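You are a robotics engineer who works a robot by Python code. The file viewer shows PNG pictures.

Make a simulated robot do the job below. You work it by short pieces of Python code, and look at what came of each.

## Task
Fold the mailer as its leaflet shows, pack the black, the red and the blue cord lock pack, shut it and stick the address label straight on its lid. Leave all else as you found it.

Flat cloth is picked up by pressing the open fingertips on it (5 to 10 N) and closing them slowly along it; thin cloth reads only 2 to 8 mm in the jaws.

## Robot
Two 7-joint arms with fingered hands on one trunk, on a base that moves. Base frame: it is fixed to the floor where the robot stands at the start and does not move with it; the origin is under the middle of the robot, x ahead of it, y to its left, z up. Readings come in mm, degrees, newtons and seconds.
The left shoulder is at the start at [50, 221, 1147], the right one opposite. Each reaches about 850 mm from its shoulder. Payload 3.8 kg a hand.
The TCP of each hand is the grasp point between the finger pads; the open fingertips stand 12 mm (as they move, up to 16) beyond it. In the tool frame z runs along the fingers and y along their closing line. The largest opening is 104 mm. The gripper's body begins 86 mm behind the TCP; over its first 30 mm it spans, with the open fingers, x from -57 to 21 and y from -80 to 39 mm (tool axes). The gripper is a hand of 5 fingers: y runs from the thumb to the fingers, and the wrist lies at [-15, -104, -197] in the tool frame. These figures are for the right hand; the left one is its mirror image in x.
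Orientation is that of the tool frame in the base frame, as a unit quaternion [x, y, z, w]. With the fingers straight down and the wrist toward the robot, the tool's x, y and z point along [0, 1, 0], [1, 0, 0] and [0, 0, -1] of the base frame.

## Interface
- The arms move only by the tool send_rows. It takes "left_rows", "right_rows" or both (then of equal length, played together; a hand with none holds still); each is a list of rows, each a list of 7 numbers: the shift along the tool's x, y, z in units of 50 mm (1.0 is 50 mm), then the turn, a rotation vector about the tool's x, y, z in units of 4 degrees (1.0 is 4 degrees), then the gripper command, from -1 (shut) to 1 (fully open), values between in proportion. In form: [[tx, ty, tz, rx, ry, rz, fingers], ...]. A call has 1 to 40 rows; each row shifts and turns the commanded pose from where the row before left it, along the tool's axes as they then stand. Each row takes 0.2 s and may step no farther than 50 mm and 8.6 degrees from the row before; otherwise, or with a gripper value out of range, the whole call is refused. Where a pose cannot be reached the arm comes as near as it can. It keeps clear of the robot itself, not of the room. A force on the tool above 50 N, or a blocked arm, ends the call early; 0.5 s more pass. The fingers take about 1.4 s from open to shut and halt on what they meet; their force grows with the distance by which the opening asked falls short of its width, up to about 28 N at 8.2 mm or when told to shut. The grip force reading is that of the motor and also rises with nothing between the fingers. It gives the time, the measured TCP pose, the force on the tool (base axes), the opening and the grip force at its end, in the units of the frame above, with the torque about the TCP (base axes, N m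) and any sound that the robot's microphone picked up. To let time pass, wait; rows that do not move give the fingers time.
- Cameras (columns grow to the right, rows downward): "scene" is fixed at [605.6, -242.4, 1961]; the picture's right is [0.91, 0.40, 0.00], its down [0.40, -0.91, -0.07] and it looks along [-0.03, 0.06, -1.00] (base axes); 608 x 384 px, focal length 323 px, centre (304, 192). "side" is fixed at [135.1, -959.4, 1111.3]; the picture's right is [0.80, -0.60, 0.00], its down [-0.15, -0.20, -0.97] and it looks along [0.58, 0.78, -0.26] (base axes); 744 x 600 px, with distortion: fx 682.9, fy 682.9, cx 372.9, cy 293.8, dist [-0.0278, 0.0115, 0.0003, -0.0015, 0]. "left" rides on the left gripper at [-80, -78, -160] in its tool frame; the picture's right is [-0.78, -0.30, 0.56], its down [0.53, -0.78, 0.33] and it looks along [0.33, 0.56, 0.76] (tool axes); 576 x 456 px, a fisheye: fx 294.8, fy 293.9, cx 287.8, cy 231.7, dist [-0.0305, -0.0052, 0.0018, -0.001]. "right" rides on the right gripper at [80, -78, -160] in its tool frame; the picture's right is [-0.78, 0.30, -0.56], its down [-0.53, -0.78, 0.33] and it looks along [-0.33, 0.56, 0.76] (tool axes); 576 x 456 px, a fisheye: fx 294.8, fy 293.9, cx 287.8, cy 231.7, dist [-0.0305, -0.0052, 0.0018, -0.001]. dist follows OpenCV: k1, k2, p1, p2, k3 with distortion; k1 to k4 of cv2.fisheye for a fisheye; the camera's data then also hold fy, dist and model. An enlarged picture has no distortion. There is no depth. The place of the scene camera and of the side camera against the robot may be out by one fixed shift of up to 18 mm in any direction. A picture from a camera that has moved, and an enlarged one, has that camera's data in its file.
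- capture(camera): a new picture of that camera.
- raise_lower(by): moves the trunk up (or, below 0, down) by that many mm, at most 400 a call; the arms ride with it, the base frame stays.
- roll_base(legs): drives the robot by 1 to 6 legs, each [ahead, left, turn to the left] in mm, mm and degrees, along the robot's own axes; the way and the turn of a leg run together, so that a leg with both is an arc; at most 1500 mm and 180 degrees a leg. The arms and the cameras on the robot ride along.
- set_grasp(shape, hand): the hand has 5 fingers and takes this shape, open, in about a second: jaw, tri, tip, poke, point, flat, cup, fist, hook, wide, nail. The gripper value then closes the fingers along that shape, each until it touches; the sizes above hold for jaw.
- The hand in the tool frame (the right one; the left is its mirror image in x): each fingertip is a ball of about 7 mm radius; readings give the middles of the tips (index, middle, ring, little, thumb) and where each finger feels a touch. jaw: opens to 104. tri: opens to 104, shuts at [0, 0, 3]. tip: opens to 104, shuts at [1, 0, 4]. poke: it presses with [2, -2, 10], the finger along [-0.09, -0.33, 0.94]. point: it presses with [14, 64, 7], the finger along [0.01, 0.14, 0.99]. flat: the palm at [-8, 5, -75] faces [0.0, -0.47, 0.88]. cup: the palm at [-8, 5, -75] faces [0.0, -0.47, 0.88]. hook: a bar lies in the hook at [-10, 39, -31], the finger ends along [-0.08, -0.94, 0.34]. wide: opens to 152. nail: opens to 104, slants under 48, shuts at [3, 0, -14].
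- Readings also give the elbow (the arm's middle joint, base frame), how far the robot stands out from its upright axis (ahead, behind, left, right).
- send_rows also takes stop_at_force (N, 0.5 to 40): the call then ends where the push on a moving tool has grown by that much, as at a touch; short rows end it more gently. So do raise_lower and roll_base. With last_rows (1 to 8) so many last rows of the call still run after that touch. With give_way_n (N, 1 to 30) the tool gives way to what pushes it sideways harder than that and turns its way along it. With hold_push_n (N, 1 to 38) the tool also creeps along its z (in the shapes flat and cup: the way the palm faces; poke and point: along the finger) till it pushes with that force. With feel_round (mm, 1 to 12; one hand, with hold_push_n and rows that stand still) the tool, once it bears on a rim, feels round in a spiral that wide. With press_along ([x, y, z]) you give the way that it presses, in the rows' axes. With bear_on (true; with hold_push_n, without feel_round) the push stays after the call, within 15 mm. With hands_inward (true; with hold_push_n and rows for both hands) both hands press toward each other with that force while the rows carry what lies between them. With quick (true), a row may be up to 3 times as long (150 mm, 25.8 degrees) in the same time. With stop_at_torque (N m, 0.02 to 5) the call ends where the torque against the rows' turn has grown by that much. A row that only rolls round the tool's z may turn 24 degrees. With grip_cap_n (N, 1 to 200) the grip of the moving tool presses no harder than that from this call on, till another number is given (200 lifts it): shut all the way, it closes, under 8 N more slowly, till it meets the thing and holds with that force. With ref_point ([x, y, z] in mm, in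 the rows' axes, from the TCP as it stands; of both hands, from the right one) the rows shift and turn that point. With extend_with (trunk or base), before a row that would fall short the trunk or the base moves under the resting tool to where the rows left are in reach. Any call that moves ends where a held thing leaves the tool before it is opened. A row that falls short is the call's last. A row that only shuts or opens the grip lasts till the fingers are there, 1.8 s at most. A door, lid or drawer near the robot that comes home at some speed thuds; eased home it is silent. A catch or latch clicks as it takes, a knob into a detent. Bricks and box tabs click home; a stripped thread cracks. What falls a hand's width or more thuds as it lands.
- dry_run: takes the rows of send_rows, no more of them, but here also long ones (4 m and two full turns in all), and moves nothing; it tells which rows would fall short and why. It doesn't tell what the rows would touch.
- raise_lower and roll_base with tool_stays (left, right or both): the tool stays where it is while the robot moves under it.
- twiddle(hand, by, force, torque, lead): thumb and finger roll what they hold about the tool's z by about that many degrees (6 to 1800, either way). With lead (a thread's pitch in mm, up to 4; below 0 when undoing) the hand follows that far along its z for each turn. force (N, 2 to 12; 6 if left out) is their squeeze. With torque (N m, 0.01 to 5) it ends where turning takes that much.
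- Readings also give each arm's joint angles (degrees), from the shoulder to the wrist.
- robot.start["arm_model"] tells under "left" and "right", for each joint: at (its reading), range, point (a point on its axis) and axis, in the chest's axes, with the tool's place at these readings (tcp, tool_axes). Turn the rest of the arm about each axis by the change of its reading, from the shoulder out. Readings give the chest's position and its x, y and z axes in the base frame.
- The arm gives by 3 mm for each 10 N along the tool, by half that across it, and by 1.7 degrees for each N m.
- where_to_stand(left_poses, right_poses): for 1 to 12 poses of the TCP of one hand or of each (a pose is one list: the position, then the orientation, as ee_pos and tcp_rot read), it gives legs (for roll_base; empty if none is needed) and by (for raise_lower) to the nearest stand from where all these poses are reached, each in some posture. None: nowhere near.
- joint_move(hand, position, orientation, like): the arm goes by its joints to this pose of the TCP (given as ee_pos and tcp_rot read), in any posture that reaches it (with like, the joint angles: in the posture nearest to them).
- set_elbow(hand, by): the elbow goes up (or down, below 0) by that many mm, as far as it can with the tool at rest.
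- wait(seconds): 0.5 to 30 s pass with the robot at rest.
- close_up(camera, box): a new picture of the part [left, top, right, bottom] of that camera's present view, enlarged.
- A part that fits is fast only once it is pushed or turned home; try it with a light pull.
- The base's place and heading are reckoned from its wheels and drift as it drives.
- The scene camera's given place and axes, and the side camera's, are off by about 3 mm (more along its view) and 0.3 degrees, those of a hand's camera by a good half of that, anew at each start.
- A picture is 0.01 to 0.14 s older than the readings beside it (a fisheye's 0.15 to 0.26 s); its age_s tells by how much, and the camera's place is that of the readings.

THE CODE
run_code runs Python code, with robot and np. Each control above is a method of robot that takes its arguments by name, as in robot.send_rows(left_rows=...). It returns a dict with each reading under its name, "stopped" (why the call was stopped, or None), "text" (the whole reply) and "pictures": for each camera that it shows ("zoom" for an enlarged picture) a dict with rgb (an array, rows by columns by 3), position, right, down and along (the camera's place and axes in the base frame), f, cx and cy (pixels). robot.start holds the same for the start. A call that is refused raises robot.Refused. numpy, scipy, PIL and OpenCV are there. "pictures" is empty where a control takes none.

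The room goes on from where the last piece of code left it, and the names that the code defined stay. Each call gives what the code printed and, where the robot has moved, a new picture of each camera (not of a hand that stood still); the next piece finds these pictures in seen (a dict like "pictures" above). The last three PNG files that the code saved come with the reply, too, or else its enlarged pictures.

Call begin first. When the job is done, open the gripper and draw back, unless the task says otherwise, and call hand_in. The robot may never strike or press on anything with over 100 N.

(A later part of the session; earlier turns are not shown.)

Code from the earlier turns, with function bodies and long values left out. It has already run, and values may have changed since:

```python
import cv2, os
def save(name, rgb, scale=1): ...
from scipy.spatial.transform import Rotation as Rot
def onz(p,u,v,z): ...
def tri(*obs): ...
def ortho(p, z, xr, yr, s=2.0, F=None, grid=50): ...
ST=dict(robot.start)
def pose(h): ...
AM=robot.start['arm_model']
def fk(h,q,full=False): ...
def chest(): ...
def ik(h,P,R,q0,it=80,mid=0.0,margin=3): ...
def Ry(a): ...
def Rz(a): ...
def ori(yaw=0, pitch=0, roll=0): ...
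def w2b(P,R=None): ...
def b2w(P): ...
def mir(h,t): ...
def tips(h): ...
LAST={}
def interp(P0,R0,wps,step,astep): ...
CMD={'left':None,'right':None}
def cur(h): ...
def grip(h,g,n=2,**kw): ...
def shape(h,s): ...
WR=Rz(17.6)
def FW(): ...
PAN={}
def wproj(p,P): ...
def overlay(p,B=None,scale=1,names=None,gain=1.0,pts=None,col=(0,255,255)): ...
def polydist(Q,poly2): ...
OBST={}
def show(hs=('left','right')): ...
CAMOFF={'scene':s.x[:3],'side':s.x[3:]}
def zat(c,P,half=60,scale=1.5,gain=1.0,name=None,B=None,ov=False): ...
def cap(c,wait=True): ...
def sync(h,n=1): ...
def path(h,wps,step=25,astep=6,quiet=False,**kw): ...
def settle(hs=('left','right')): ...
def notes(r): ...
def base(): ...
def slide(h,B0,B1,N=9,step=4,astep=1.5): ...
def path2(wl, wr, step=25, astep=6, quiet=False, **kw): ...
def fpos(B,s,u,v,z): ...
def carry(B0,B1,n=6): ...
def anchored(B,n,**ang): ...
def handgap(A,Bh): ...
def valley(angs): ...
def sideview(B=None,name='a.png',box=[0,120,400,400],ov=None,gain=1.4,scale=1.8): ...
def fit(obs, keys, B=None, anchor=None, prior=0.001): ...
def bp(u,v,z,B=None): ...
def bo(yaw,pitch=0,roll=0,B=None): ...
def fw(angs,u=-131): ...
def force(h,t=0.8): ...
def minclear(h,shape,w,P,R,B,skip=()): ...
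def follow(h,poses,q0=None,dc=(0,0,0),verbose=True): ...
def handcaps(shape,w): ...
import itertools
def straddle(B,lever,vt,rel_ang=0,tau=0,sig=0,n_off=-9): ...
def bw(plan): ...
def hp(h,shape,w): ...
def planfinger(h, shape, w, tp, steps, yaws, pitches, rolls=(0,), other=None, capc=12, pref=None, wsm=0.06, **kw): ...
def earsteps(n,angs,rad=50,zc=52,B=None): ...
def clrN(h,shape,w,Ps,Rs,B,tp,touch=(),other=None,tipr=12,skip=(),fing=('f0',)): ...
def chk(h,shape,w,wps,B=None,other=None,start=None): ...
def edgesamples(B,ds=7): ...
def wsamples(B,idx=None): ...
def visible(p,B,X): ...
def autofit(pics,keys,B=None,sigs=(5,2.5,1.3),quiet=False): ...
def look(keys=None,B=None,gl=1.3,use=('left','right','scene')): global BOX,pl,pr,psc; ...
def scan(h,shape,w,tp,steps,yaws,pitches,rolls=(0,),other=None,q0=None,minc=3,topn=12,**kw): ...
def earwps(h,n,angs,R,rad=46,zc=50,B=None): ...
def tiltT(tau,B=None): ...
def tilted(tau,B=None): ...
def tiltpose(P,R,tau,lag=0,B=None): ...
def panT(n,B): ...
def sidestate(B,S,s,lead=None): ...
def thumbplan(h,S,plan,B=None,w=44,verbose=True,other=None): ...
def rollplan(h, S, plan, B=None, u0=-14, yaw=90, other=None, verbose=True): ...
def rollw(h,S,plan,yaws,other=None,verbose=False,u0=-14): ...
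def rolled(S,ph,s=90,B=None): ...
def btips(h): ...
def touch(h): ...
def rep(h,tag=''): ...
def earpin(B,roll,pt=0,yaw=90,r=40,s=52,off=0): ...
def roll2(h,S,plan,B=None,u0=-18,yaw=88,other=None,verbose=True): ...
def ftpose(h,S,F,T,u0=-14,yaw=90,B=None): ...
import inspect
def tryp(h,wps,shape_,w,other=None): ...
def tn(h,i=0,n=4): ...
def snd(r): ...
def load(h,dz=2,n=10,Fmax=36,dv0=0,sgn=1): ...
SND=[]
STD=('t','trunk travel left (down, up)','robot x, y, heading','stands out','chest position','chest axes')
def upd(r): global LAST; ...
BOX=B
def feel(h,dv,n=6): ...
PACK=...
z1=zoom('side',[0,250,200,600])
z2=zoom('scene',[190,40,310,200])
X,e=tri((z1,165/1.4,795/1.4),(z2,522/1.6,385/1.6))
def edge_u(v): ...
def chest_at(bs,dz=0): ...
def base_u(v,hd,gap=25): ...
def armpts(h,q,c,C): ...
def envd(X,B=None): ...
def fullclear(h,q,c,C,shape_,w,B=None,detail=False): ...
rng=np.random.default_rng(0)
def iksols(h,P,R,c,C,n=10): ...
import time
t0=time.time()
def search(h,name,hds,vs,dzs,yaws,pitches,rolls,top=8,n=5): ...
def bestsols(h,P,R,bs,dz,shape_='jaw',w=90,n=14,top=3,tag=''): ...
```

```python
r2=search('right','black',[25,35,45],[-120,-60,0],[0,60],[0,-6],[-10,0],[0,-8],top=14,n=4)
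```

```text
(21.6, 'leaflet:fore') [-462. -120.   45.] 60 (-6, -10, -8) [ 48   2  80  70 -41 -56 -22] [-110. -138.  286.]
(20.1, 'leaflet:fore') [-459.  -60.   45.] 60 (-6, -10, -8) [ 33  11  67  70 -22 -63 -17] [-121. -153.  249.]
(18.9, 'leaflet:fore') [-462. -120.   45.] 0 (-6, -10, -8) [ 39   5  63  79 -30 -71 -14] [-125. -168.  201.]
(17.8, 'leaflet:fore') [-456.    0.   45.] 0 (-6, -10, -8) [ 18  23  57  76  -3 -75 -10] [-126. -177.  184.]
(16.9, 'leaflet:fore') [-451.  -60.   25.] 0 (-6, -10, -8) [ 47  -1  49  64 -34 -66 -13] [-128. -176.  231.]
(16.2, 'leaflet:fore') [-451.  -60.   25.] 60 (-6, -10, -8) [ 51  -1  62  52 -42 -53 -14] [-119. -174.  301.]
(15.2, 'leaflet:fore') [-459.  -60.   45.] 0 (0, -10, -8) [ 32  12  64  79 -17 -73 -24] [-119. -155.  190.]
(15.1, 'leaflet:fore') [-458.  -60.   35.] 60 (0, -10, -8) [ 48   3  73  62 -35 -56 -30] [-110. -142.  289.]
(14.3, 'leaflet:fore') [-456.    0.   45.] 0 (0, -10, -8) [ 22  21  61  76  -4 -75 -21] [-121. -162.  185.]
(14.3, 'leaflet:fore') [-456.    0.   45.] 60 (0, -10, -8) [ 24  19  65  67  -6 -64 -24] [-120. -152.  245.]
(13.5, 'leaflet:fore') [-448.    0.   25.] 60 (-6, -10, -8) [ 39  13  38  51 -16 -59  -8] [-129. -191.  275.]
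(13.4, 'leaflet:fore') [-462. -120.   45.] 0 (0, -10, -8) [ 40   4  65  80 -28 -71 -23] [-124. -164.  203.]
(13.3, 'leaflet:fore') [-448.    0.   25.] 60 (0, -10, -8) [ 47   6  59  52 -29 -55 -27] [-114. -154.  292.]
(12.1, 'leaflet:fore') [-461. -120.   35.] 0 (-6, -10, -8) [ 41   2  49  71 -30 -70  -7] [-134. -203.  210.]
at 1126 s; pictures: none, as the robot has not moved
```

```python
def rp(x,y,z):
    b,hd,_=base(); return Rz(hd)@np.array([x,y,0.])+[b[0],b[1],z]
def ro(yaw,pitch=0,roll=0): return ori(yaw+base()[1],pitch,roll)
def nowclear(h,shape_,w=None):
    c,C=chest(); c=b2w(c); C=WR.T@C
    return fullclear(h,np.array(ST[h+'_joint angles']),c,C,shape_,ST[h+'_grip_width'] if w is None else w)
def sim(h,wps,shape_,w,bs=None,dz=0,q0=None,start=None,step=30,verbose=True):
    if bs is None: c,C=chest(); c=b2w(c)+[0,0,dz]; C=WR.T@C
    else: c,C=chest_at(bs,dz)
    q=np.array(ST[h+'_joint angles'] if q0 is None else q0,float); lo,hi=np.array(AM[h]['range']).T
    if start is None:
        p,r=fk(h,q); start=(C@p+c,C@r)
    P0,R0=start
    for wp in wps:
        worst=(999,''); em=0; mg=99
        for p,r,_ in interp(P0,R0,[wp],step,8):
            q,ep,er=ik(h,C.T@(p-c),C.T@r,q,it=40,mid=0.15); em=max(em,ep); mg=min(mg,np.minimum(q-lo,hi-q).min())
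            cl=fullclear(h,q,c,C,shape_,w)
            if cl[0]<worst[0]: worst=cl
        P0,R0=np.array(wp[0],float),wp[1]
        if verbose: print(P0.round(),worst,'err',round(em,1),'mg',round(mg),q.round().astype(int),'el',armpts(h,q,c,C)[2][3].round())
    return q
wR=[(np.array([-70,-150,150.]),ori(14,35,0)),(rp(480,-260,250),ro(5,45)),(rp(510,-230,370),ro(5,45))]
wL=[(np.array([-80,90,180.]),ori(-40,25,0)),(rp(450,230,330),ro(-15,45)),(rp(490,230,370),ro(-5,45))]
sim('right',wR,'poke',0); sim('left',wL,'poke',0)
```

```text
[ -70. -150.  150.] (37.3, 'box:f0') err 0.0 mg 8 [-20  38  -5 136   5 -34  28] el [-551. -358.  208.]
[ -31. -224.  250.] (77.4, 'box:f0') err 0.0 mg 5 [-16  37   9 139   9 -36  31] el [-534. -363.  206.]
[  -1. -195.  370.] (117.4, 'box:f0') err 0.0 mg 3 [ 15  45  -1 140  18 -61  35] el [-415. -391.  235.]
[-80.  90. 180.] (24.4, 'box:f3') err 0.0 mg 10 [ 25  55 -42 134  29 -44  29] el [-390.  486.  267.]
[-57. 266. 330.] (50.2, 'box:f3') err 18.4 mg 3 [ 79 101 -84 141  -2 -21  91] el [-498.  552.  442.]
[-17. 265. 370.] (169.1, 'box:f0') err 16.4 mg 3 [ 81  89 -75 141  15 -47  80] el [-438.  550.  431.]
at 1126 s; pictures: none, as the robot has not moved
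```

```python
r=upd(robot.raise_lower(by=100)); notes(r); settle(); show('left'); show('right'); print(base(),ST['chest axes'],ST['trunk travel left (down, up)'])
wR=[(np.array([-60,-170,250.]),ori(12,38,0)),(rp(530,-240,360),ro(5,40))]
wL=[(np.array([-70,150,260.]),ori(-35,28,0)),(rp(510,230,360),ro(-10,38))]
sim('right',wR,'poke',0); sim('left',wL,'poke',0)
```

```text
L P [-55.8  38.1 225.4] ypr [-46.   17.1   3.1] F [-1.  -0.3 -0.2] w 0.0 idx [-56.6  34.6 222.4] th [-72.4  43.2 263.4] el [-360  409  326] q [ 29  36 -48 115  33 -51  11] 
R P [ -58.5 -103.4  207. ] ypr [14.  29.9  0.1] F [0.2 0.2 1. ] w 0.0 idx [ -58.7 -100.8  202.9] th [ -81.9 -103.3  241. ] el [-536 -292  263] q [-13  23 -14 126   4 -40  16] 
(array([-508.5,   39.7]), -0.5, array([-537.,   39.,  535.])) [[0.9553, 0.2953, -0.0141], [-0.2953, 0.9554, 0.0], [0.0135, 0.0042, 0.9999]] [-387.0, 70.0]
[ -60. -170.  250.] (78.5, 'box:f0') err 0.0 mg 13 [-21  33  -3 131   9 -29  22] el [-563. -339.  295.]
[  19. -205.  360.] (107.8, 'box:f0') err 0.0 mg 13 [  4  36  -4 127  13 -48  26] el [-458. -351.  298.]
[-70. 150. 260.] (24.1, 'box:f3') err 0.0 mg 15 [  8  58 -30 129  30 -33  25] el [-447.  499.  372.]
[  3. 265. 360.] (74.0, 'box:f0') err 0.0 mg 13 [  4  57 -10 130  16 -43  44] el [-456.  501.  372.]
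at 1129 s; pictures: scene, right, left, side
```

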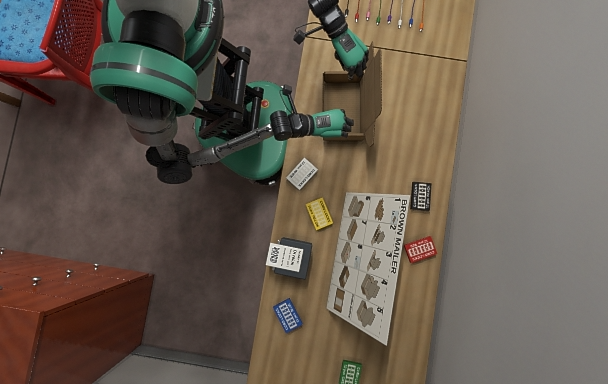

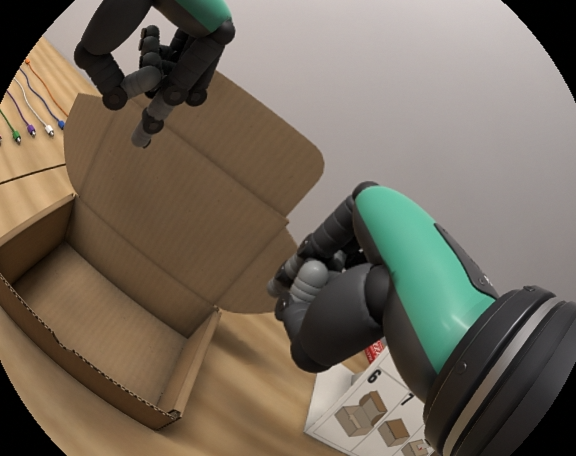

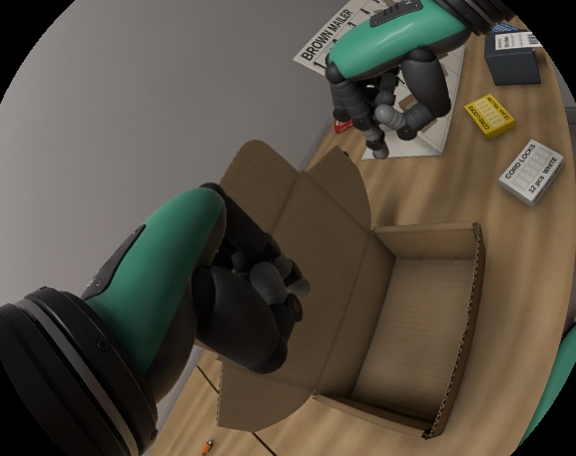

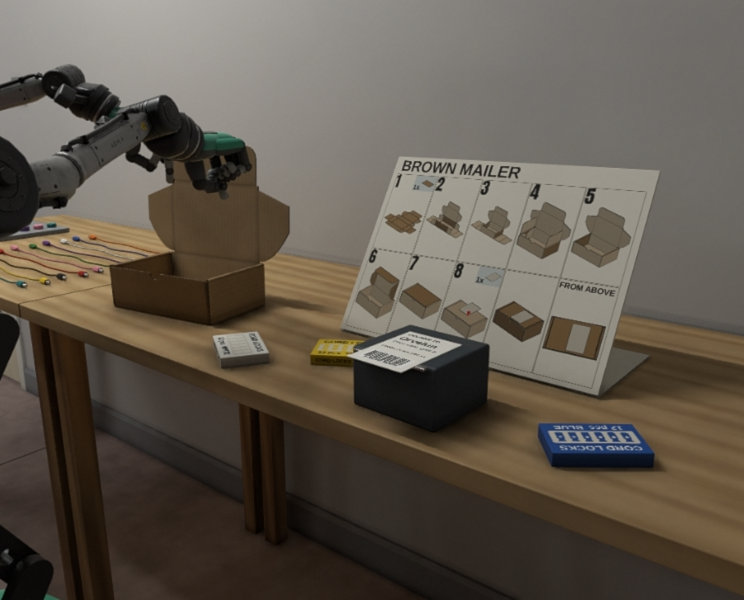

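```python
path('right',wR,step=25,astep=6); path('left',wL,step=25,astep=6)
shape('right','jaw'); shape('left','jaw')
def chest_at(bs,dz=0):
    c,C=chest(); z=b2w(c)[2]+dz
    xo=np.interp(z,[335,435,535,605],[15,-10,-29,-35]); pt=np.interp(z,[335,435,535,605],[9,4.4,0.8,0])
    D=Rz(bs[2]); return D@np.array([xo,0,0])+[bs[0],bs[1],z], D@Ry(pt)
print(chest_at((-508.5,39.7,-0.5))[1].round(3), (WR.T@chest()[1]).round(3))
Rg=ori(-4,-5,-8); Pg=np.array([257,-253,14.])
for bs,dz in [((-458,-70,32),-60),((-458,-70,32),-100),((-462,-110,42),-60)]:
    print(bs,dz)
    q=sim('right',[(np.array([150,-190,380.]),ori(10,20,-8)),(Pg+[0,10,200],Rg),(Pg+[0,0,60],Rg),(Pg,Rg)],'jaw',92,bs=bs,dz=dz)
    q=sim('right',[(Pg+[0,10,200],Rg),(np.array([100,-200,330.]),ori(30,10,0)),(np.array([-75,-150,250.]),bo(80,0,0)),(bp(-17,0,150),bo(90,0,0)),(bp(-17,0,17),bo(90,0,0))],'jaw',66,bs=bs,dz=dz,q0=q)
```

```text
off by [-3.  -2.2  1.7]
R P [  16.4 -207.2  361.7] ypr [ 4.7 40.3 -0. ] F [0.3 0.7 0.2] w 0.0 idx [  17.4 -204.5  357.8] th [ -12.4 -203.6  391.1] el [-464 -335  290] q [  3  32  -2 128  14 -49  21] 
L P [  6.5 265.8 360.3] ypr [-10.6  37.8  -0.3] F [1.3 0.5 0.5] w 0.0 idx [  8.7 262.2 358.3] th [-22.  264.8 390.9] el [-454  491  357] q [  4  53  -8 129  18 -44  38] 
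[[ 1.    0.01  0.01]
 [-0.01  1.   -0.  ]
 [-0.01  0.    1.  ]] [[ 1.    0.01  0.01]
 [-0.01  1.   -0.  ]
 [-0.01  0.    1.  ]]
(-458, -70, 32) -60
[ 150. -190.  380.] (34.2, 'box:t') err 0.0 mg 10 [ -1  70  23 131  38 -84  43] el [-157. -471.  383.]
[ 257. -243.  214.] (61.6, 'wall:f3') err 0.0 mg 18 [-43 121  17  85  80 -47  61] el [ -78. -382.  564.]
[ 257. -253.   74.] (26.4, 'leaflet:wristA') err 34.2 mg 3 [-63 128  16  76  69 -30  81] el [ -49. -342.  523.]
[ 257. -253.   14.] (13.5, 'leaflet:fore') err 116.9 mg 3 [-63 125  16  74  61 -30  87] el [ -54. -356.  518.]
[ 257. -243.  214.] (32.5, 'leaflet:fore') err 0.0 mg 9 [-43 122  17  85  81 -47  62] el [ -78. -381.  566.]
[ 100. -200.  330.] (63.4, 'leaflet:t') err 0.0 mg 13 [ 46 119 -48 131  79 -34  36] el [-240. -508.  575.]
[ -75. -150.  250.] (48.6, 'box:f3') err 4.1 mg 3 [ 69 113 -76 141 111 -46 -35] el [-237. -524.  515.]
[-75.   7. 150.] (36.5, 'box:palm') err 2.1 mg 3 [ 48  70 -66 126  75 -47 -13] el [ -98. -418.  394.]
[-75.   7.  17.] (11.0, 'box:wristA') err 0.0 mg 20 [ 33  60 -66 110  66 -37 -22] el [-115. -397.  331.]
(-458, -70, 32) -100
[ 150. -190.  380.] (14.8, 'box:link') err 0.0 mg 9 [  0  77  29 130  46 -85  44] el [-145. -474.  379.]
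[ 257. -243.  214.] (61.6, 'wall:f3') err 0.0 mg 18 [-34 118  18  88  80 -54  58] el [ -86. -398.  528.]
[ 257. -253.   74.] (18.1, 'leaflet:wristA') err 0.0 mg 10 [-56 126  14  81  75 -34  74] el [ -50. -349.  495.]
[ 257. -253.   14.] (14.3, 'leaflet:fore') err 32.6 mg 3 [-63 141  -1  75  78 -18  91] el [ -31. -281.  492.]
[ 257. -243.  214.] (13.9, 'leaflet:wristA') err 0.0 mg 8 [-34 118  17  88  81 -53  58] el [ -86. -396.  531.]
[ 100. -200.  330.] (63.4, 'leaflet:t') err 0.0 mg 14 [ 58 118 -48 130  87 -43  30] el [-245. -513.  518.]
[ -75. -150.  250.] (47.1, 'box:f3') err 7.4 mg 3 [ 78 114 -73 141 117 -55 -34] el [-242. -524.  466.]
[-75.   7. 150.] (36.5, 'box:palm') err 6.4 mg 3 [ 50  72 -59 131  79 -52 -11] el [ -95. -422.  363.]
[-75.   7.  17.] (11.0, 'box:wristA') err 0.0 mg 15 [ 35  64 -63 118  66 -41 -18] el [-107. -406.  307.]
(-462, -110, 42) -60
[ 150. -190.  380.] (23.1, 'box:t') err 0.0 mg 6 [-15  63  41 135  34 -91  42] el [-128. -470.  359.]
[ 257. -243.  214.] (61.6, 'wall:f3') err 0.0 mg 13 [-25 105   8  92  68 -58  64] el [ -63. -427.  529.]
[ 257. -253.   74.] (18.1, 'leaflet:wristA') err 0.0 mg 8 [-58 120   8  82  68 -32  86] el [ -22. -348.  520.]
[ 257. -253.   14.] (11.6, 'leaflet:wristA') err 67.2 mg 3 [-63 131  -5  75  69 -20 101] el [ -11. -299.  525.]
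[ 257. -243.  214.] (20.7, 'leaflet:wristA') err 0.0 mg 10 [-24 108   4  92  71 -55  65] el [ -62. -421.  542.]
[ 100. -200.  330.] (63.4, 'leaflet:t') err 0.0 mg 8 [ 62 126 -62 136  74 -38  41] el [-221. -529.  562.]
[ -75. -150.  250.] (41.2, 'box:f3') err 15.0 mg 3 [ 66 120 -76 141 116 -43 -35] el [-195. -528.  534.]
[-75.   7. 150.] (36.5, 'box:palm') err 12.4 mg 3 [ 31  75 -49 129  70 -47  -5] el [ -66. -421.  395.]
[-75.   7.  17.] (11.0, 'box:wristA') err 0.0 mg 18 [ 22  63 -56 113  59 -35 -12] el [ -82. -401.  334.]
at 1137 s; pictures: scene, right, left, side
```

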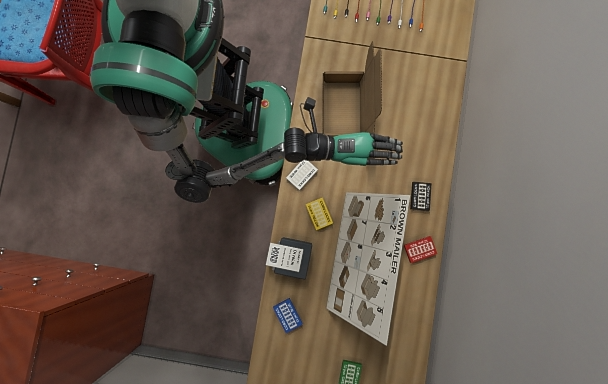

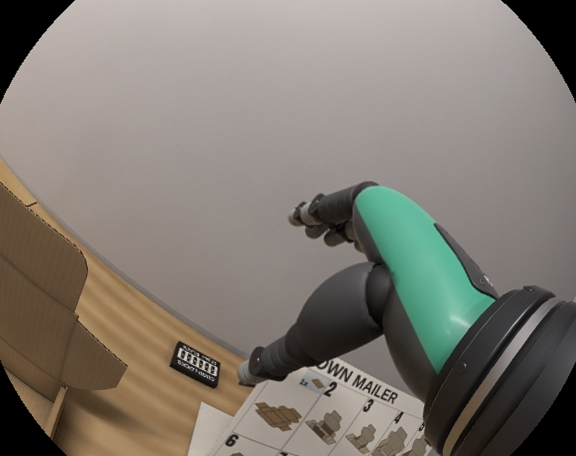

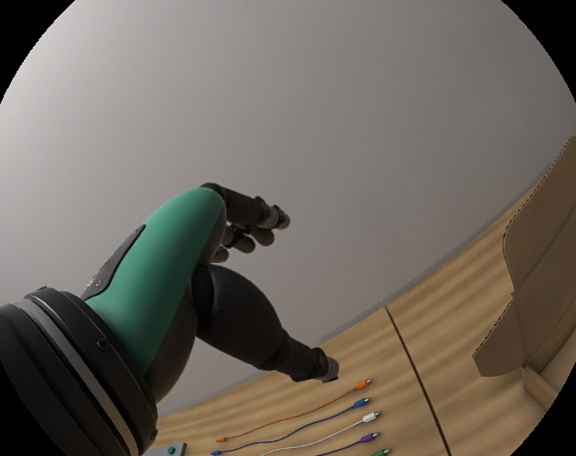

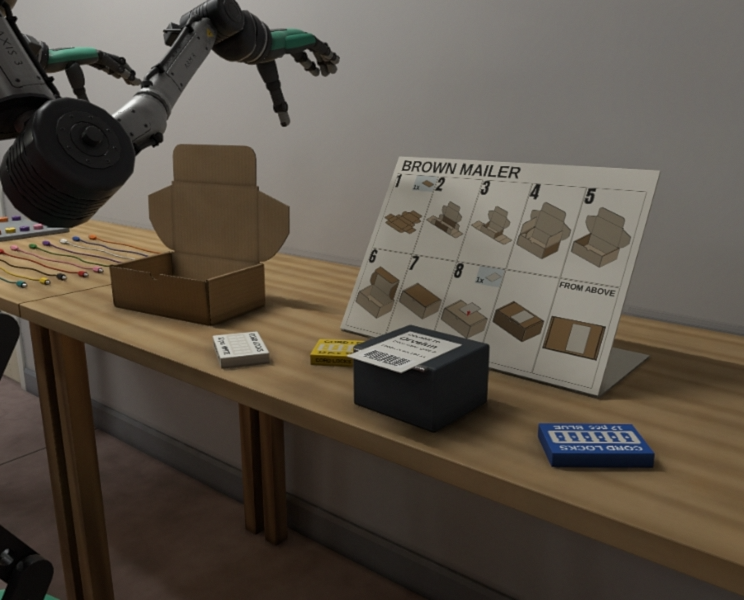

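```python
def simq(h,q,wps,c,C,shape_,w,step=40):
    lo,hi=np.array(AM[h]['range']).T; p,r=fk(h,q); P0,R0=C@p+c,C@r
    worst=fullclear(h,q,c,C,shape_,w); mg=np.minimum(q-lo,hi-q).min(); em=0; jump=0
    for p,r,_ in interp(P0,R0,wps,step,8):
        q2,ep,er=ik(h,C.T@(p-c),C.T@r,q,it=25,mid=0.0); jump=max(jump,np.abs(q2-q).max()); q=q2; em=max(em,ep); mg=min(mg,np.minimum(q-lo,hi-q).min())
        if em>3: break
        cl=fullclear(h,q,c,C,shape_,w)
        if cl[0]<worst[0]: worst=cl
    return worst,round(mg),round(em,1),round(jump),q
def search2(h,stands,dzs,grasps,retreat,n=5,top=8,w=90,shape_='jaw'):
    res=[]; lo,hi=np.array(AM[h]['range']).T
    for bs,dz,(P,ypr) in itertools.product(stands,dzs,grasps):
        c,C=chest_at(bs,dz); R=ori(*ypr); P=np.array(P,float)
        for q in iksols(h,P,R,c,C,n):
            if np.minimum(q-lo,hi-q).min()<15 or abs(q[4])>125 or abs(q[6])>115 or q[5]>10: continue
            if fullclear(h,q,c,C,shape_,w)[0]<18: continue
            worst,mg,em,jump,qe=simq(h,q,retreat(P,ypr),c,C,shape_,w)
            if em<3 and mg>10: res.append((worst,mg,jump,np.round(bs),dz,P,ypr,q.round().astype(int),qe.round().astype(int),armpts(h,q,c,C)[2][3].round()))
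    res.sort(key=lambda r:-(r[0][0]+0.3*min(r[1],30)-0.3*r[2]))
    for r in res[:top]: print(*r)
    return res
t0=time.time()
def ret(P,ypr): return [(P+[0,0,50],ori(*ypr)),(P+[0,40,110],ori(*ypr)),(P+[-10,50,340],ori(ypr[0],ypr[1]+20,ypr[2]))]
st=[(base_u(v,hd),v,hd) for hd,v in [(-30,-370),(-30,-300),(-50,-330),(-50,-250),(-70,-280),(-80,-260)]]
a=search2('left',st,[-100,-170,-30],[((257,-255,14),(y,p,-6)) for y in (0,-6) for p in (-6,)],ret); print(time.time()-t0)
st=[(base_u(v,hd),v,hd) for hd,v in [(0,-70),(20,-40),(30,-20),(45,0),(45,60),(60,0)]]
b=search2('right',st,[-100,-170,-30],[((257,-252,14),(y,p,-10)) for y in (0,-6) for p in (-6,)],ret); print(time.time()-t0)
```

```text
(29.1, 'leaflet:cam') 30 6 [-472. -330.  -50.] -100 [ 257. -255.   14.] (-6, -6, -6) [  79   87 -111   82   65  -28   62] [ 97 117 -77 112  65 -62  46] [-37. -52. 411.]
(28.9, 'leaflet:wristA') 30 6 [-472. -330.  -50.] -100 [ 257. -255.   14.] (0, -6, -6) [  71   87 -103   83   60  -32   72] [ 88 117 -72 113  61 -63  56] [-37. -53. 409.]
(28.9, 'leaflet:wristA') 30 7 [-468. -250.  -50.] -30 [ 257. -255.   14.] (0, -6, -6) [  70   66 -114   66   57  -28   86] [ 98 104 -93 114  45 -66  72] [ -9. -57. 440.]
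(29.1, 'leaflet:cam') 42 8 [-465. -370.  -30.] -30 [ 257. -255.   14.] (-6, -6, -6) [  66   48 -103   47   85  -24   35] [ 98  87 -95 100  58 -50  51] [ -75. -110.  404.]
(29.1, 'leaflet:cam') 44 8 [-465. -370.  -30.] -30 [ 257. -255.   14.] (-6, -6, -6) [  65   48 -101   47   84  -25   35] [ 96  87 -92 100  58 -50  51] [ -76. -109.  402.]
(28.9, 'leaflet:wristA') 30 8 [-465. -370.  -30.] -30 [ 257. -255.   14.] (0, -6, -6) [ 32  21  10  49  13 -52  11] [ 29  32  19 102  16 -85  16] [-146. -173.  285.]
(28.9, 'leaflet:wristA') 42 8 [-465. -370.  -30.] -30 [ 257. -255.   14.] (0, -6, -6) [ 37  40 -34  49  41 -44  32] [ 27  79 -16 102  47 -62  53] [-119. -112.  327.]
(28.9, 'leaflet:wristA') 31 8 [-465. -370.  -30.] -30 [ 257. -255.   14.] (0, -6, -6) [ 32  23   6  49  16 -51  13] [ 27  35  17 102  19 -84  19] [-144. -166.  287.]
9.8577241897583
(26.3, 'leaflet:wristA') 21 5 [-453.   60.   45.] -100 [ 257. -252.   14.] (-6, -6, -10) [-13  43  39  78  26 -64  16] [-12  56  62 112  31 -94  17] [-151. -252.  234.]
(26.2, 'leaflet:wristA') 22 7 [-456.    0.   45.] -30 [ 257. -252.   14.] (-6, -6, -10) [  4  30  35  67   7 -59  13] [  6  39  42 114   9 -93  13] [-150. -237.  262.]
(25.8, 'leaflet:fore') 24 8 [-453.  -20.   30.] -30 [ 257. -252.   14.] (-6, -6, -10) [ 25  32   0  54   8 -57  23] [ 28  42   6 104   9 -91  23] [-142. -274.  289.]
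(24.5, 'leaflet:fore') 26 6 [-453.   60.   45.] -100 [ 257. -252.   14.] (-6, -6, -10) [  67   96 -105   78   61  -32   58] [ 82 121 -68 112  58 -67  45] [ -72. -287.  427.]
(26.2, 'leaflet:wristA') 22 8 [-453.  -20.   30.] -30 [ 257. -252.   14.] (-6, -6, -10) [ 35   9  43  54 -24 -53  -4] [ 43   0  32 104 -27 -85 -15] [-144. -173.  278.]
(26.2, 'leaflet:wristA') 21 7 [-453.   60.   45.] -30 [ 257. -252.   14.] (-6, -6, -10) [ 29  83 -76  63  60 -26  61] [ 43 126 -61 112  55 -45  69] [ -57. -262.  449.]
(23.9, 'leaflet:fore') 28 7 [-453.   60.   45.] -100 [ 257. -252.   14.] (-6, -6, -10) [  79   97 -115   78   61  -33   57] [ 94 119 -75 112  55 -71  42] [ -75. -289.  422.]
(26.2, 'leaflet:wristA') 20 7 [-447.    0.   60.] -30 [ 257. -252.   14.] (-6, -6, -10) [-10  22  62  76   9 -60   4] [-10  32  72 121  12 -95   5] [-151. -198.  246.]
17.97500252723694
at 1137 s; pictures: none, as the robot has not moved
```

```python
def drive(targets,**kw):
    x,y,t=ST['robot x, y, heading']; b=b2w([x,y,0])[:2]; hd=t-17.6; legs=[]
    for u,v,h in targets:
        d=np.array([u,v])-b; dh=h-hd
        loc=(Rz(-hd)[:2,:2]@d)
        assert abs(dh)<0.6 or np.linalg.norm(d)<6, 'no arcs'
        legs.append([float(loc[0]),float(loc[1]),float(dh)] if abs(dh)<0.6 else [0.,0.,float(dh)]); 
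        if abs(dh)<0.6: b=np.array([u,v],float)
        hd=h
    r=upd(robot.roll_base(legs=legs,**kw)); notes(r); settle(); print(base()); return r
grip('right',92/52-1,n=2,grip_cap_n=200)
drive([(-508,-20,-0.5),(-508,-20,30),(-455,-20,30)])
show('right'); show('left')
```

```text
> stops so far: 1
  > stopped in leg 3: the robot was blocked (the scanner: something stands in the base's way); the commanded pose is now the measured one
(array([-463.3,  -19.6]), 30.2, array([-488.,  -33.,  537.]))
R P [113.7  36.7 362.8] ypr [35.1 40.1 -0. ] F [ 0.6 -0.8 -0.4] w 91.1 idx [145.8  66.  394.3] th [ 81.   14.1 325.3] el [-233 -315  289] q [  3  32  -2 128  14 -49  21] 
L P [-135.7  437.4  360.3] ypr [19.9 37.8 -0.1] F [-0.1 -1.  -0.3] w 96.9 idx [-90.1 448.2 393. ] th [-179.2  422.1  322.7] el [-647  395  358] q [  4  53  -8 129  18 -44  38]
at 1147 s; pictures: scene, right, left, side
```

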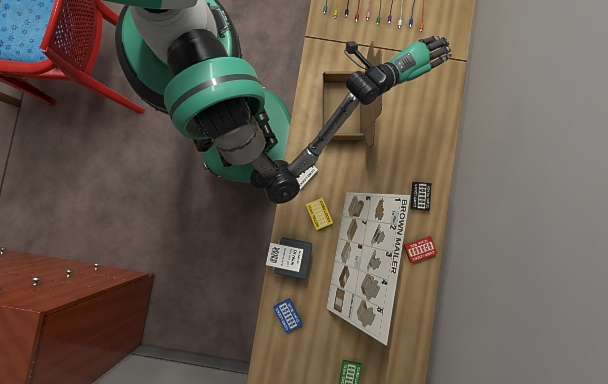

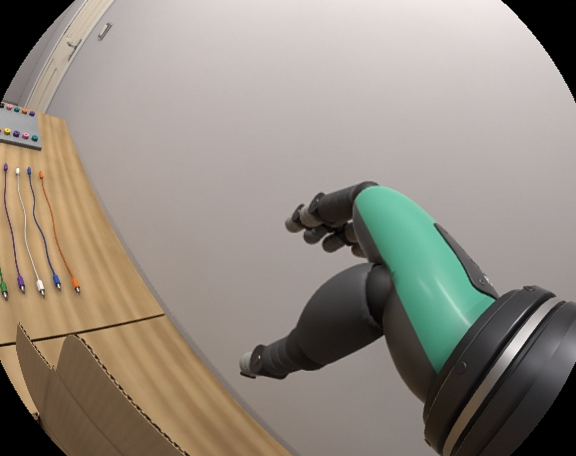

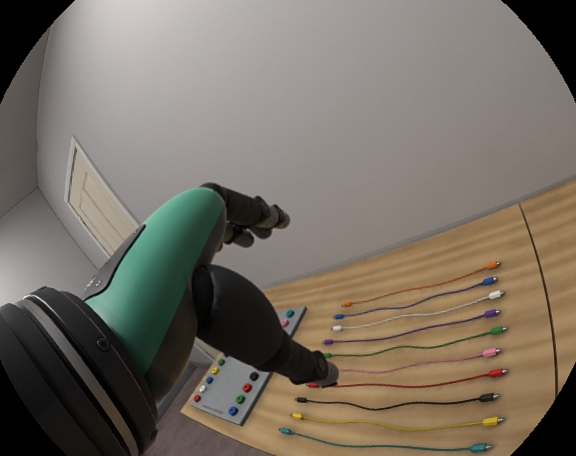

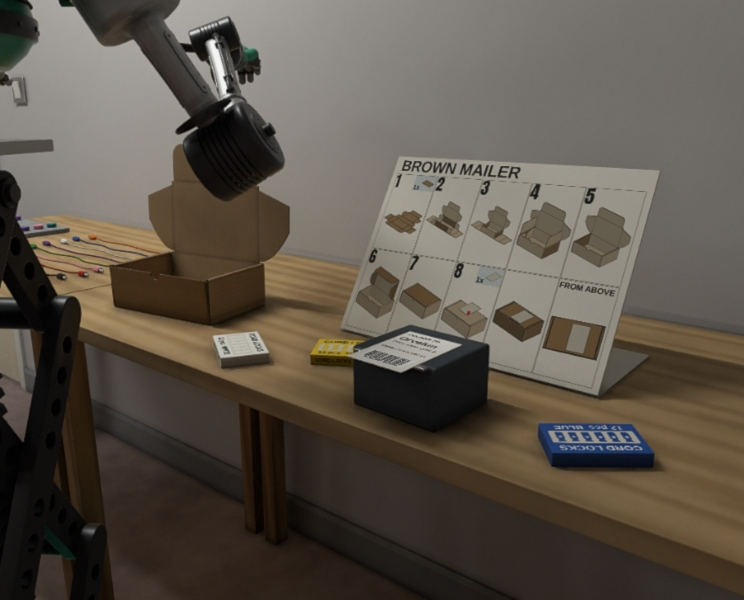

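```python
Rg=ori(-5,-6,-10); Pg=np.array([257,-252,14.])
wp=[(np.array([200,-120,365.]),ori(10,25,-8)),(Pg+[-10,60,340],ori(-5,14,-10))]
q=sim('right',wp,'jaw',92)
q=sim('right',[(Pg+[0,50,110],Rg),(Pg+[0,0,50],Rg),(Pg,Rg)],'jaw',92,q0=q,dz=-40)
```

```text
[ 200. -120.  365.] (74.2, 'box:t') err 0.0 mg 17 [ 12  44   4 118  13 -73  28] el [-180. -349.  339.]
[ 247. -192.  354.] (75.1, 'wall:f0') err 0.0 mg 31 [ 26  52  -5 100  16 -84  35] el [-137. -349.  384.]
[ 257. -202.  124.] (63.9, 'wall:f3') err 0.0 mg 33 [ 35  49 -28  69  28 -71  37] el [-119. -320.  346.]
[ 257. -252.   64.] (22.5, 'leaflet:fore') err 0.0 mg 48 [ 32  51 -30  60  31 -59  36] el [-127. -331.  342.]
[ 257. -252.   14.] (18.3, 'leaflet:fore') err 0.0 mg 48 [ 34  45 -32  50  29 -51  35] el [-124. -306.  328.]
at 1147 s; pictures: none, as the robot has not moved
```

```python
path('right',wp,step=25,astep=6)
print(nowclear('right','jaw'))
r=upd(robot.raise_lower(by=-40)); notes(r); settle()
path('right',[(Pg+[0,60,200],ori(-5,2,-10))],step=20,astep=5)
print(nowclear('right','jaw'))
def packpoly(pk,z=18):
    D=Rz(pk['a'])[:2,:2]; return np.array([np.r_[pk['c']+D@np.array(s),z] for s in [(49.5,32.5),(49.5,-32.5),(-49.5,-32.5),(-49.5,32.5)]])
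def draw(p,polys,scale=2,gain=1.0,B=None,box=False):
    im=np.ascontiguousarray(np.array(overlay(p,B,scale,None if box else [],gain)))
    for Q in polys:
        Qd=np.vstack([np.linspace(Q[i],Q[(i+1)%len(Q)],12) for i in range(len(Q))])
        uv=(np.array(wproj(p,Qd))+0.5)*scale-0.5; cv2.polylines(im,[np.round(uv).astype(np.int32)],True,(255,0,255),1)
    return im
LEAF=np.array([(-11,-295,3),(135,-306,263),(110,-722,262),(-35,-716,5)],float)
pr=cap('right'); save('a.png',draw(pr,[packpoly(PACK['black']),packpoly(PACK['red']),LEAF],box=True))
z=zat('right',np.r_[PACK['black']['c'],18],70); save('b.png',ortho(z,18,(170,350),(-370,-190),4.5,F=FW()))
```

```text
off by [-3.7  0.8 -1.3]
  > stops so far: 1
R P [ 243.3 -191.2  352.7] ypr [ -5.   13.8 -10. ] F [-0.3 -0.4 -0.5] w 91.1 idx [ 296.2 -188.8  360.7] th [ 190.9 -189.   337. ] el [-147 -308  348] q [ 26  40   4 101   7 -86  24] 
(78.5, 'wall:f0')
  > stops so far: 1
  > stops so far: 1
R P [ 260.4 -192.4  212.9] ypr [-5.3  2.2 -9.7] F [-0.8  0.7  0.2] w 91.1 idx [ 314.  -192.3  210.4] th [ 206.1 -187.9  207.8] el [-142 -263  288] q [ 29  31   6  85   3 -83  19] 
(61.3, 'wall:f0')
at 1159 s; pictures: scene, right, left, side, a.png, b.png
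```

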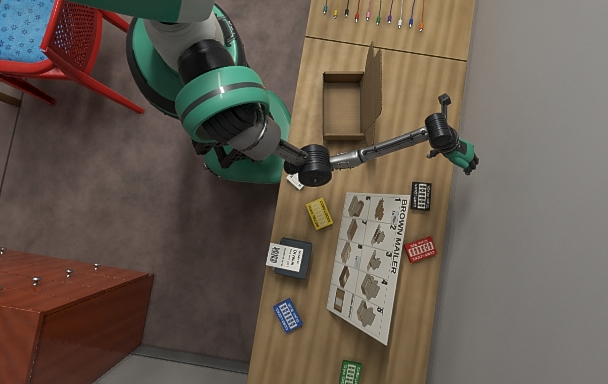

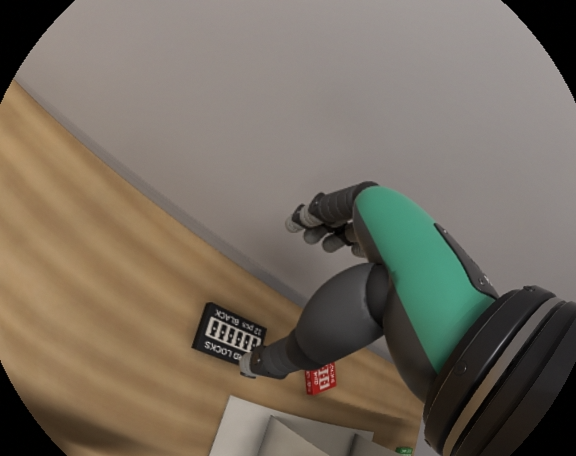

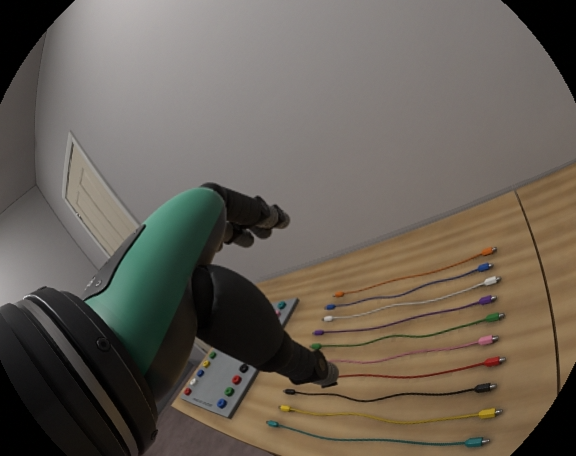

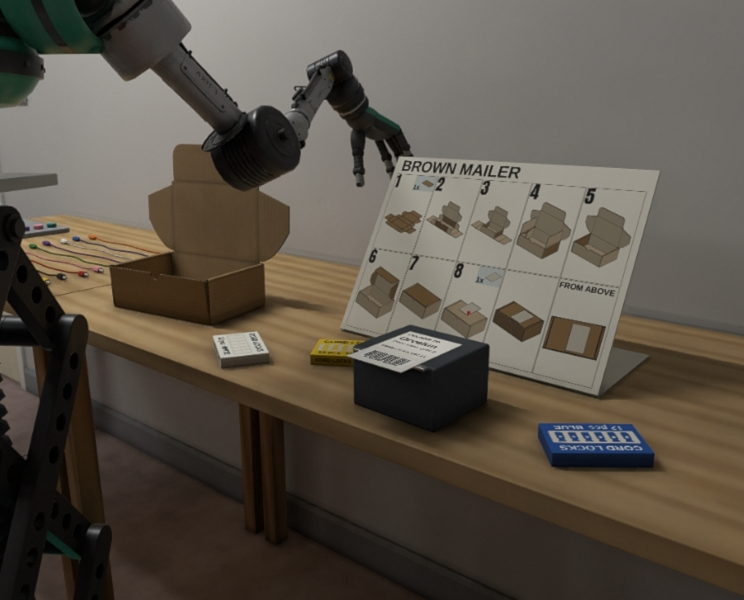

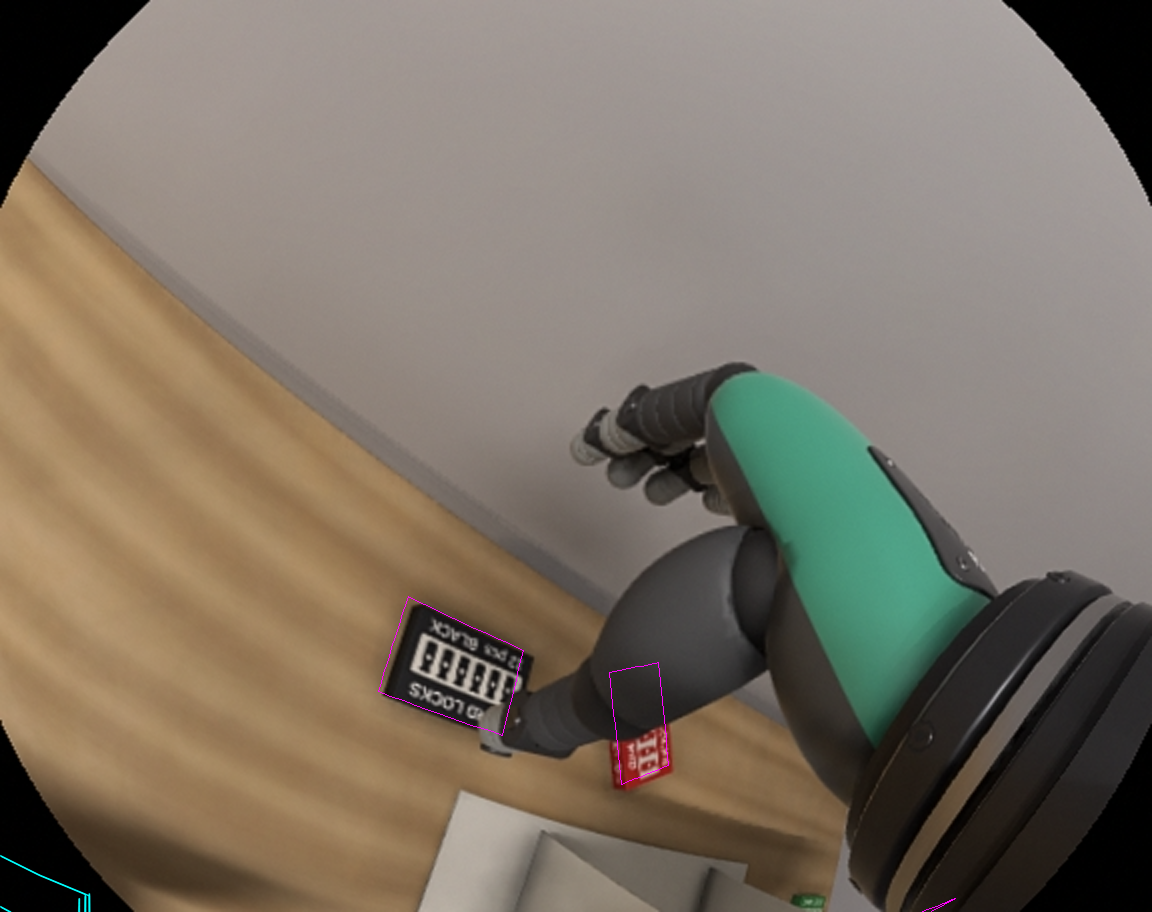

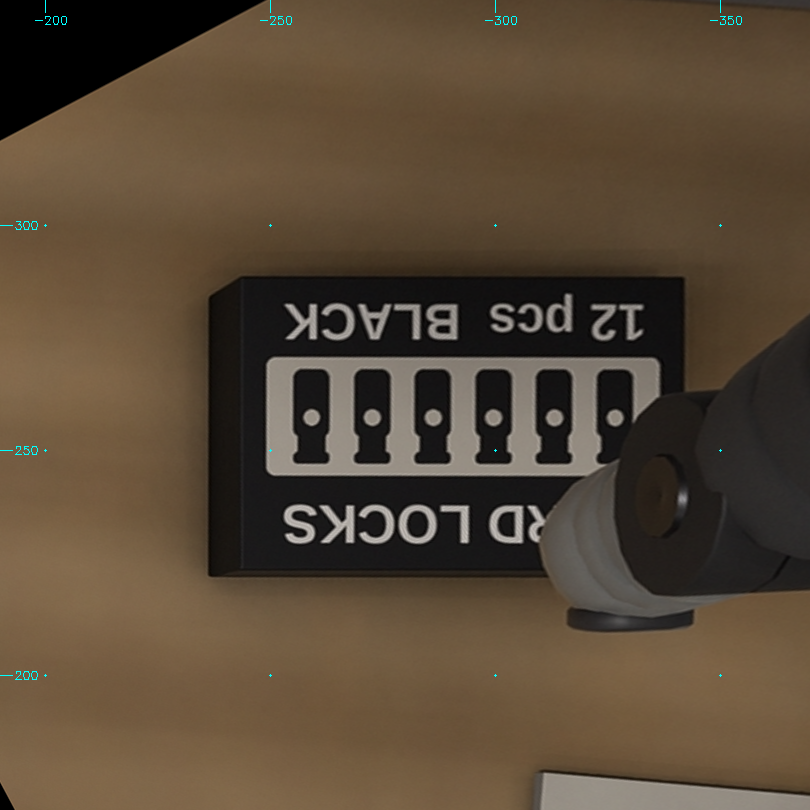

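```python
CORR=dict(th=0.0,t=np.zeros(3))
def cP(P): return Rz(CORR['th'])@np.array(P,float)+CORR['t']
def cV(v): return Rz(CORR['th'])@np.array(v,float)
RAW={}
def _apply():
    for k,v in RAW.items():
        if k.endswith('ee_pos') or k.endswith('elbow') or k=='chest position': v=cP(v).tolist()
        elif k.endswith('tcp_rot'): v=Rot.from_matrix(Rz(CORR['th'])@Rot.from_quat(v).as_matrix()).as_quat().tolist()
        elif k.endswith('contact_force') or k.endswith('_torque') or k.endswith('mean force'): v=cV(v).tolist()
        elif k=='chest axes': v=[cV(a).tolist() for a in v]
        elif k=='robot x, y, heading': p=cP([v[0],v[1],0]); v=[p[0],p[1],v[2]+CORR['th']]
        ST[k]=v
def upd(r):
    global LAST
    LAST=r
    for k,v in r.items():
        if k!='pictures': RAW[k]=v
    _apply()
    for l in r['text'].split('\n'):
        if l.startswith('heard'): SND.append((r.get('t'),l)); print('  ** SOUND',r.get('t'),l)
    return r
def notes(r):
    for l in r['text'].split('\n'):
        k=l.split(':')[0]
        if 'joints allow' in k or k in('heard',) or l=='stops so far: %d'%NSTOP: continue
        if not (k.startswith('left_') or k.startswith('right_') or k in STD): print('  >',l.replace('; the commanded pose now lies on the row\'s line, as far along as the tool got',''))
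NSTOP=1
def fixp(c,p):
    p=dict(p)
    if c in('left','right'):
        p['position']=cP(p['position'])
        for k in('right','down','along'): p[k]=cV(p[k])
    if c in CAMOFF: p['position']=p['position']+CAMOFF[c]
    return p
def recal(seen,true,dth):
    s=w2b(np.r_[seen[:2],0]); t=w2b(np.r_[true[:2],0]); D=Rz(dth)
    old={h:cur(h) for h in('left','right')}
    CORR['t']=D@(CORR['t']-s)+t; CORR['th']+=dth; _apply()
    for h in old: CMD[h]=(D@(old[h][0]-np.r_[seen[:2],0])+np.r_[true[:2],0],D@old[h][1])
    print('corr',CORR,base())
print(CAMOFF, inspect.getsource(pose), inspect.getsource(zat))
upd(robot.wait(seconds=0.5))
recal([256,-293.1],[257.1,-280.6],1.0)
z=zat('right',np.r_[PACK['black']['c'],18],70); save('b.png',ortho(z,18,(170,350),(-370,-190),4.5,F=FW()))
Rg=ori(-3,-5,-10); Pg=np.array([257,-251,14.])
sim('right',[(Pg+[0,35,90],Rg),(Pg+[0,0,40],Rg),(Pg,Rg)],'jaw',92)
```

```text
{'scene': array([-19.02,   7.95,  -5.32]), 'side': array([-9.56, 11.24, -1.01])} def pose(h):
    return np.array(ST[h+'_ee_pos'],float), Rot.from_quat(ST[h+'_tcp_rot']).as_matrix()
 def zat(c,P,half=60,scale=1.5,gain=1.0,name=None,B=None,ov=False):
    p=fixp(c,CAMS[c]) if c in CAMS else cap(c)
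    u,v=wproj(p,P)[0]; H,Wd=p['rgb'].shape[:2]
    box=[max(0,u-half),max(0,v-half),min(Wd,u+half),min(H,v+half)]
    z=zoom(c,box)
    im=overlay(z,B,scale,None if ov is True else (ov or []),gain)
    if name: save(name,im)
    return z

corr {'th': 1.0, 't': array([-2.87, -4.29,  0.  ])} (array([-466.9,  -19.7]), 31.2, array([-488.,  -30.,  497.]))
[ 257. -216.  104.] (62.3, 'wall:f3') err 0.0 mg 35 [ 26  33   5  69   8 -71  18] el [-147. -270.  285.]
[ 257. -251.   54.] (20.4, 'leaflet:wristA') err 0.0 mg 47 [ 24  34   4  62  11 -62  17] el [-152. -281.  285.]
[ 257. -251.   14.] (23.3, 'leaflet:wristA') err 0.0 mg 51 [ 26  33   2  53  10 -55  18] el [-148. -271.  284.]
at 1164 s; pictures: scene, side, b.png
```

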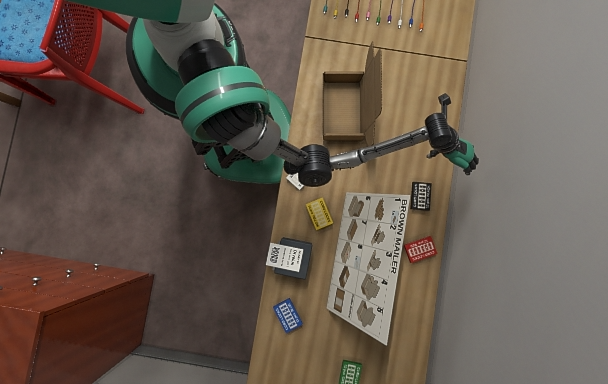

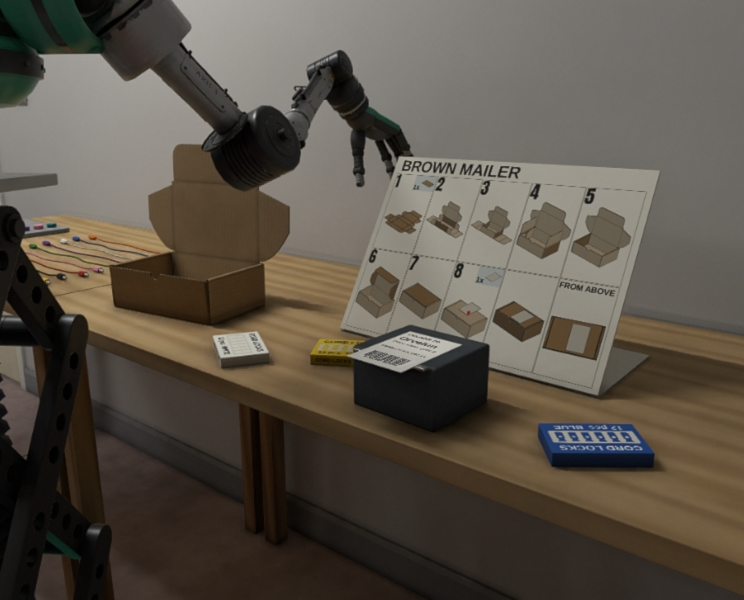

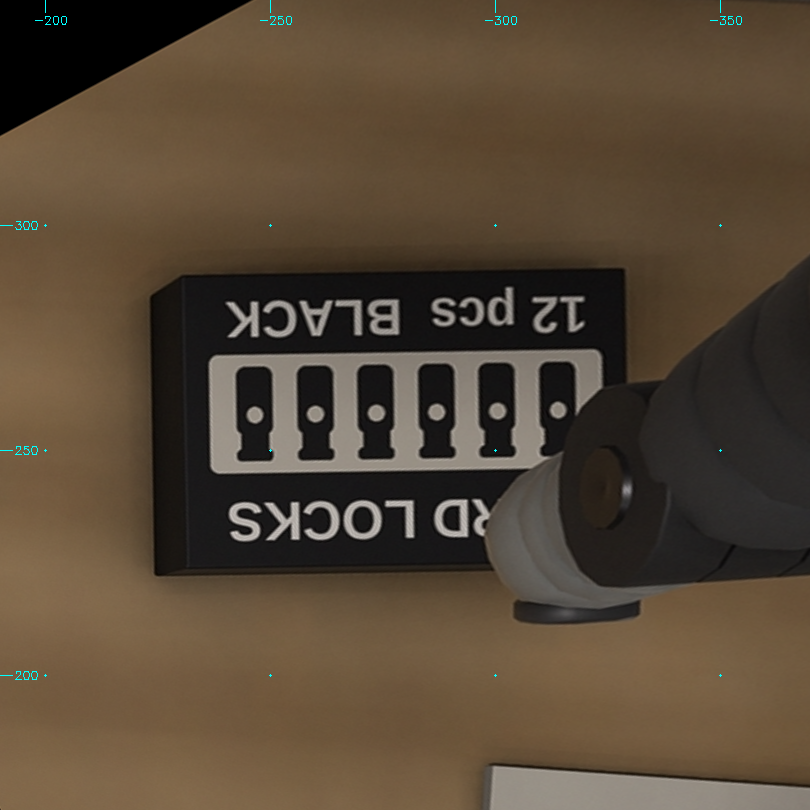

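```python
Rg=ori(-2,-2,-10); Pg=np.array([257,-251,17.])
sim('right',[(Pg+[0,30,80],Rg),(Pg+[0,20,10],Rg),(Pg,Rg)],'jaw',92)
path('right',[(Pg+[0,35,80],Rg)],step=15); print(nowclear('right','jaw'))
path('right',[(Pg+[0,22,12],Rg)],step=10); print(nowclear('right','jaw'))
z=zat('scene',np.array([150,-280,220.]),45,1.5,1.2,'a.png')
z=zat('right',np.r_[PACK['black']['c'],18],110); save('b.png',ortho(z,18,(170,350),(-370,-190),4.5,F=FW()))
```

```text
[ 257. -221.   97.] (50.2, 'leaflet:wristA') err 0.0 mg 35 [ 23  33   5  72   9 -67  19] el [-158. -280.  279.]
[ 257. -231.   27.] (34.6, 'leaflet:wristA') err 0.0 mg 51 [ 23  32   2  60   8 -55  20] el [-159. -272.  276.]
[ 257. -251.   17.] (22.2, 'leaflet:wristA') err 0.0 mg 55 [ 22  33   3  57  10 -53  19] el [-159. -279.  278.]
R P [ 256.9 -215.3   96.7] ypr [-2.1 -1.9 -9.9] F [-0.7  0.5  0.2] w 91.1 idx [ 310.1 -212.7   90.4] th [ 202.3 -213.1   95.5] el [-162 -266  274] q [ 23  30   8  72   5 -68  16] 
(55.6, 'leaflet:wristA')
R P [ 257.2 -228.9   29. ] ypr [-2.1 -1.8 -9.9] F [0.9 0.6 0.2] w 91.1 idx [ 310.4 -226.4   22.8] th [ 202.6 -226.7   27.6] el [-166 -257  268] q [ 23  28   8  61   4 -56  17] 
(37.0, 'leaflet:wristA')
at 1173 s; pictures: scene, right, side, a.png, b.png
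```

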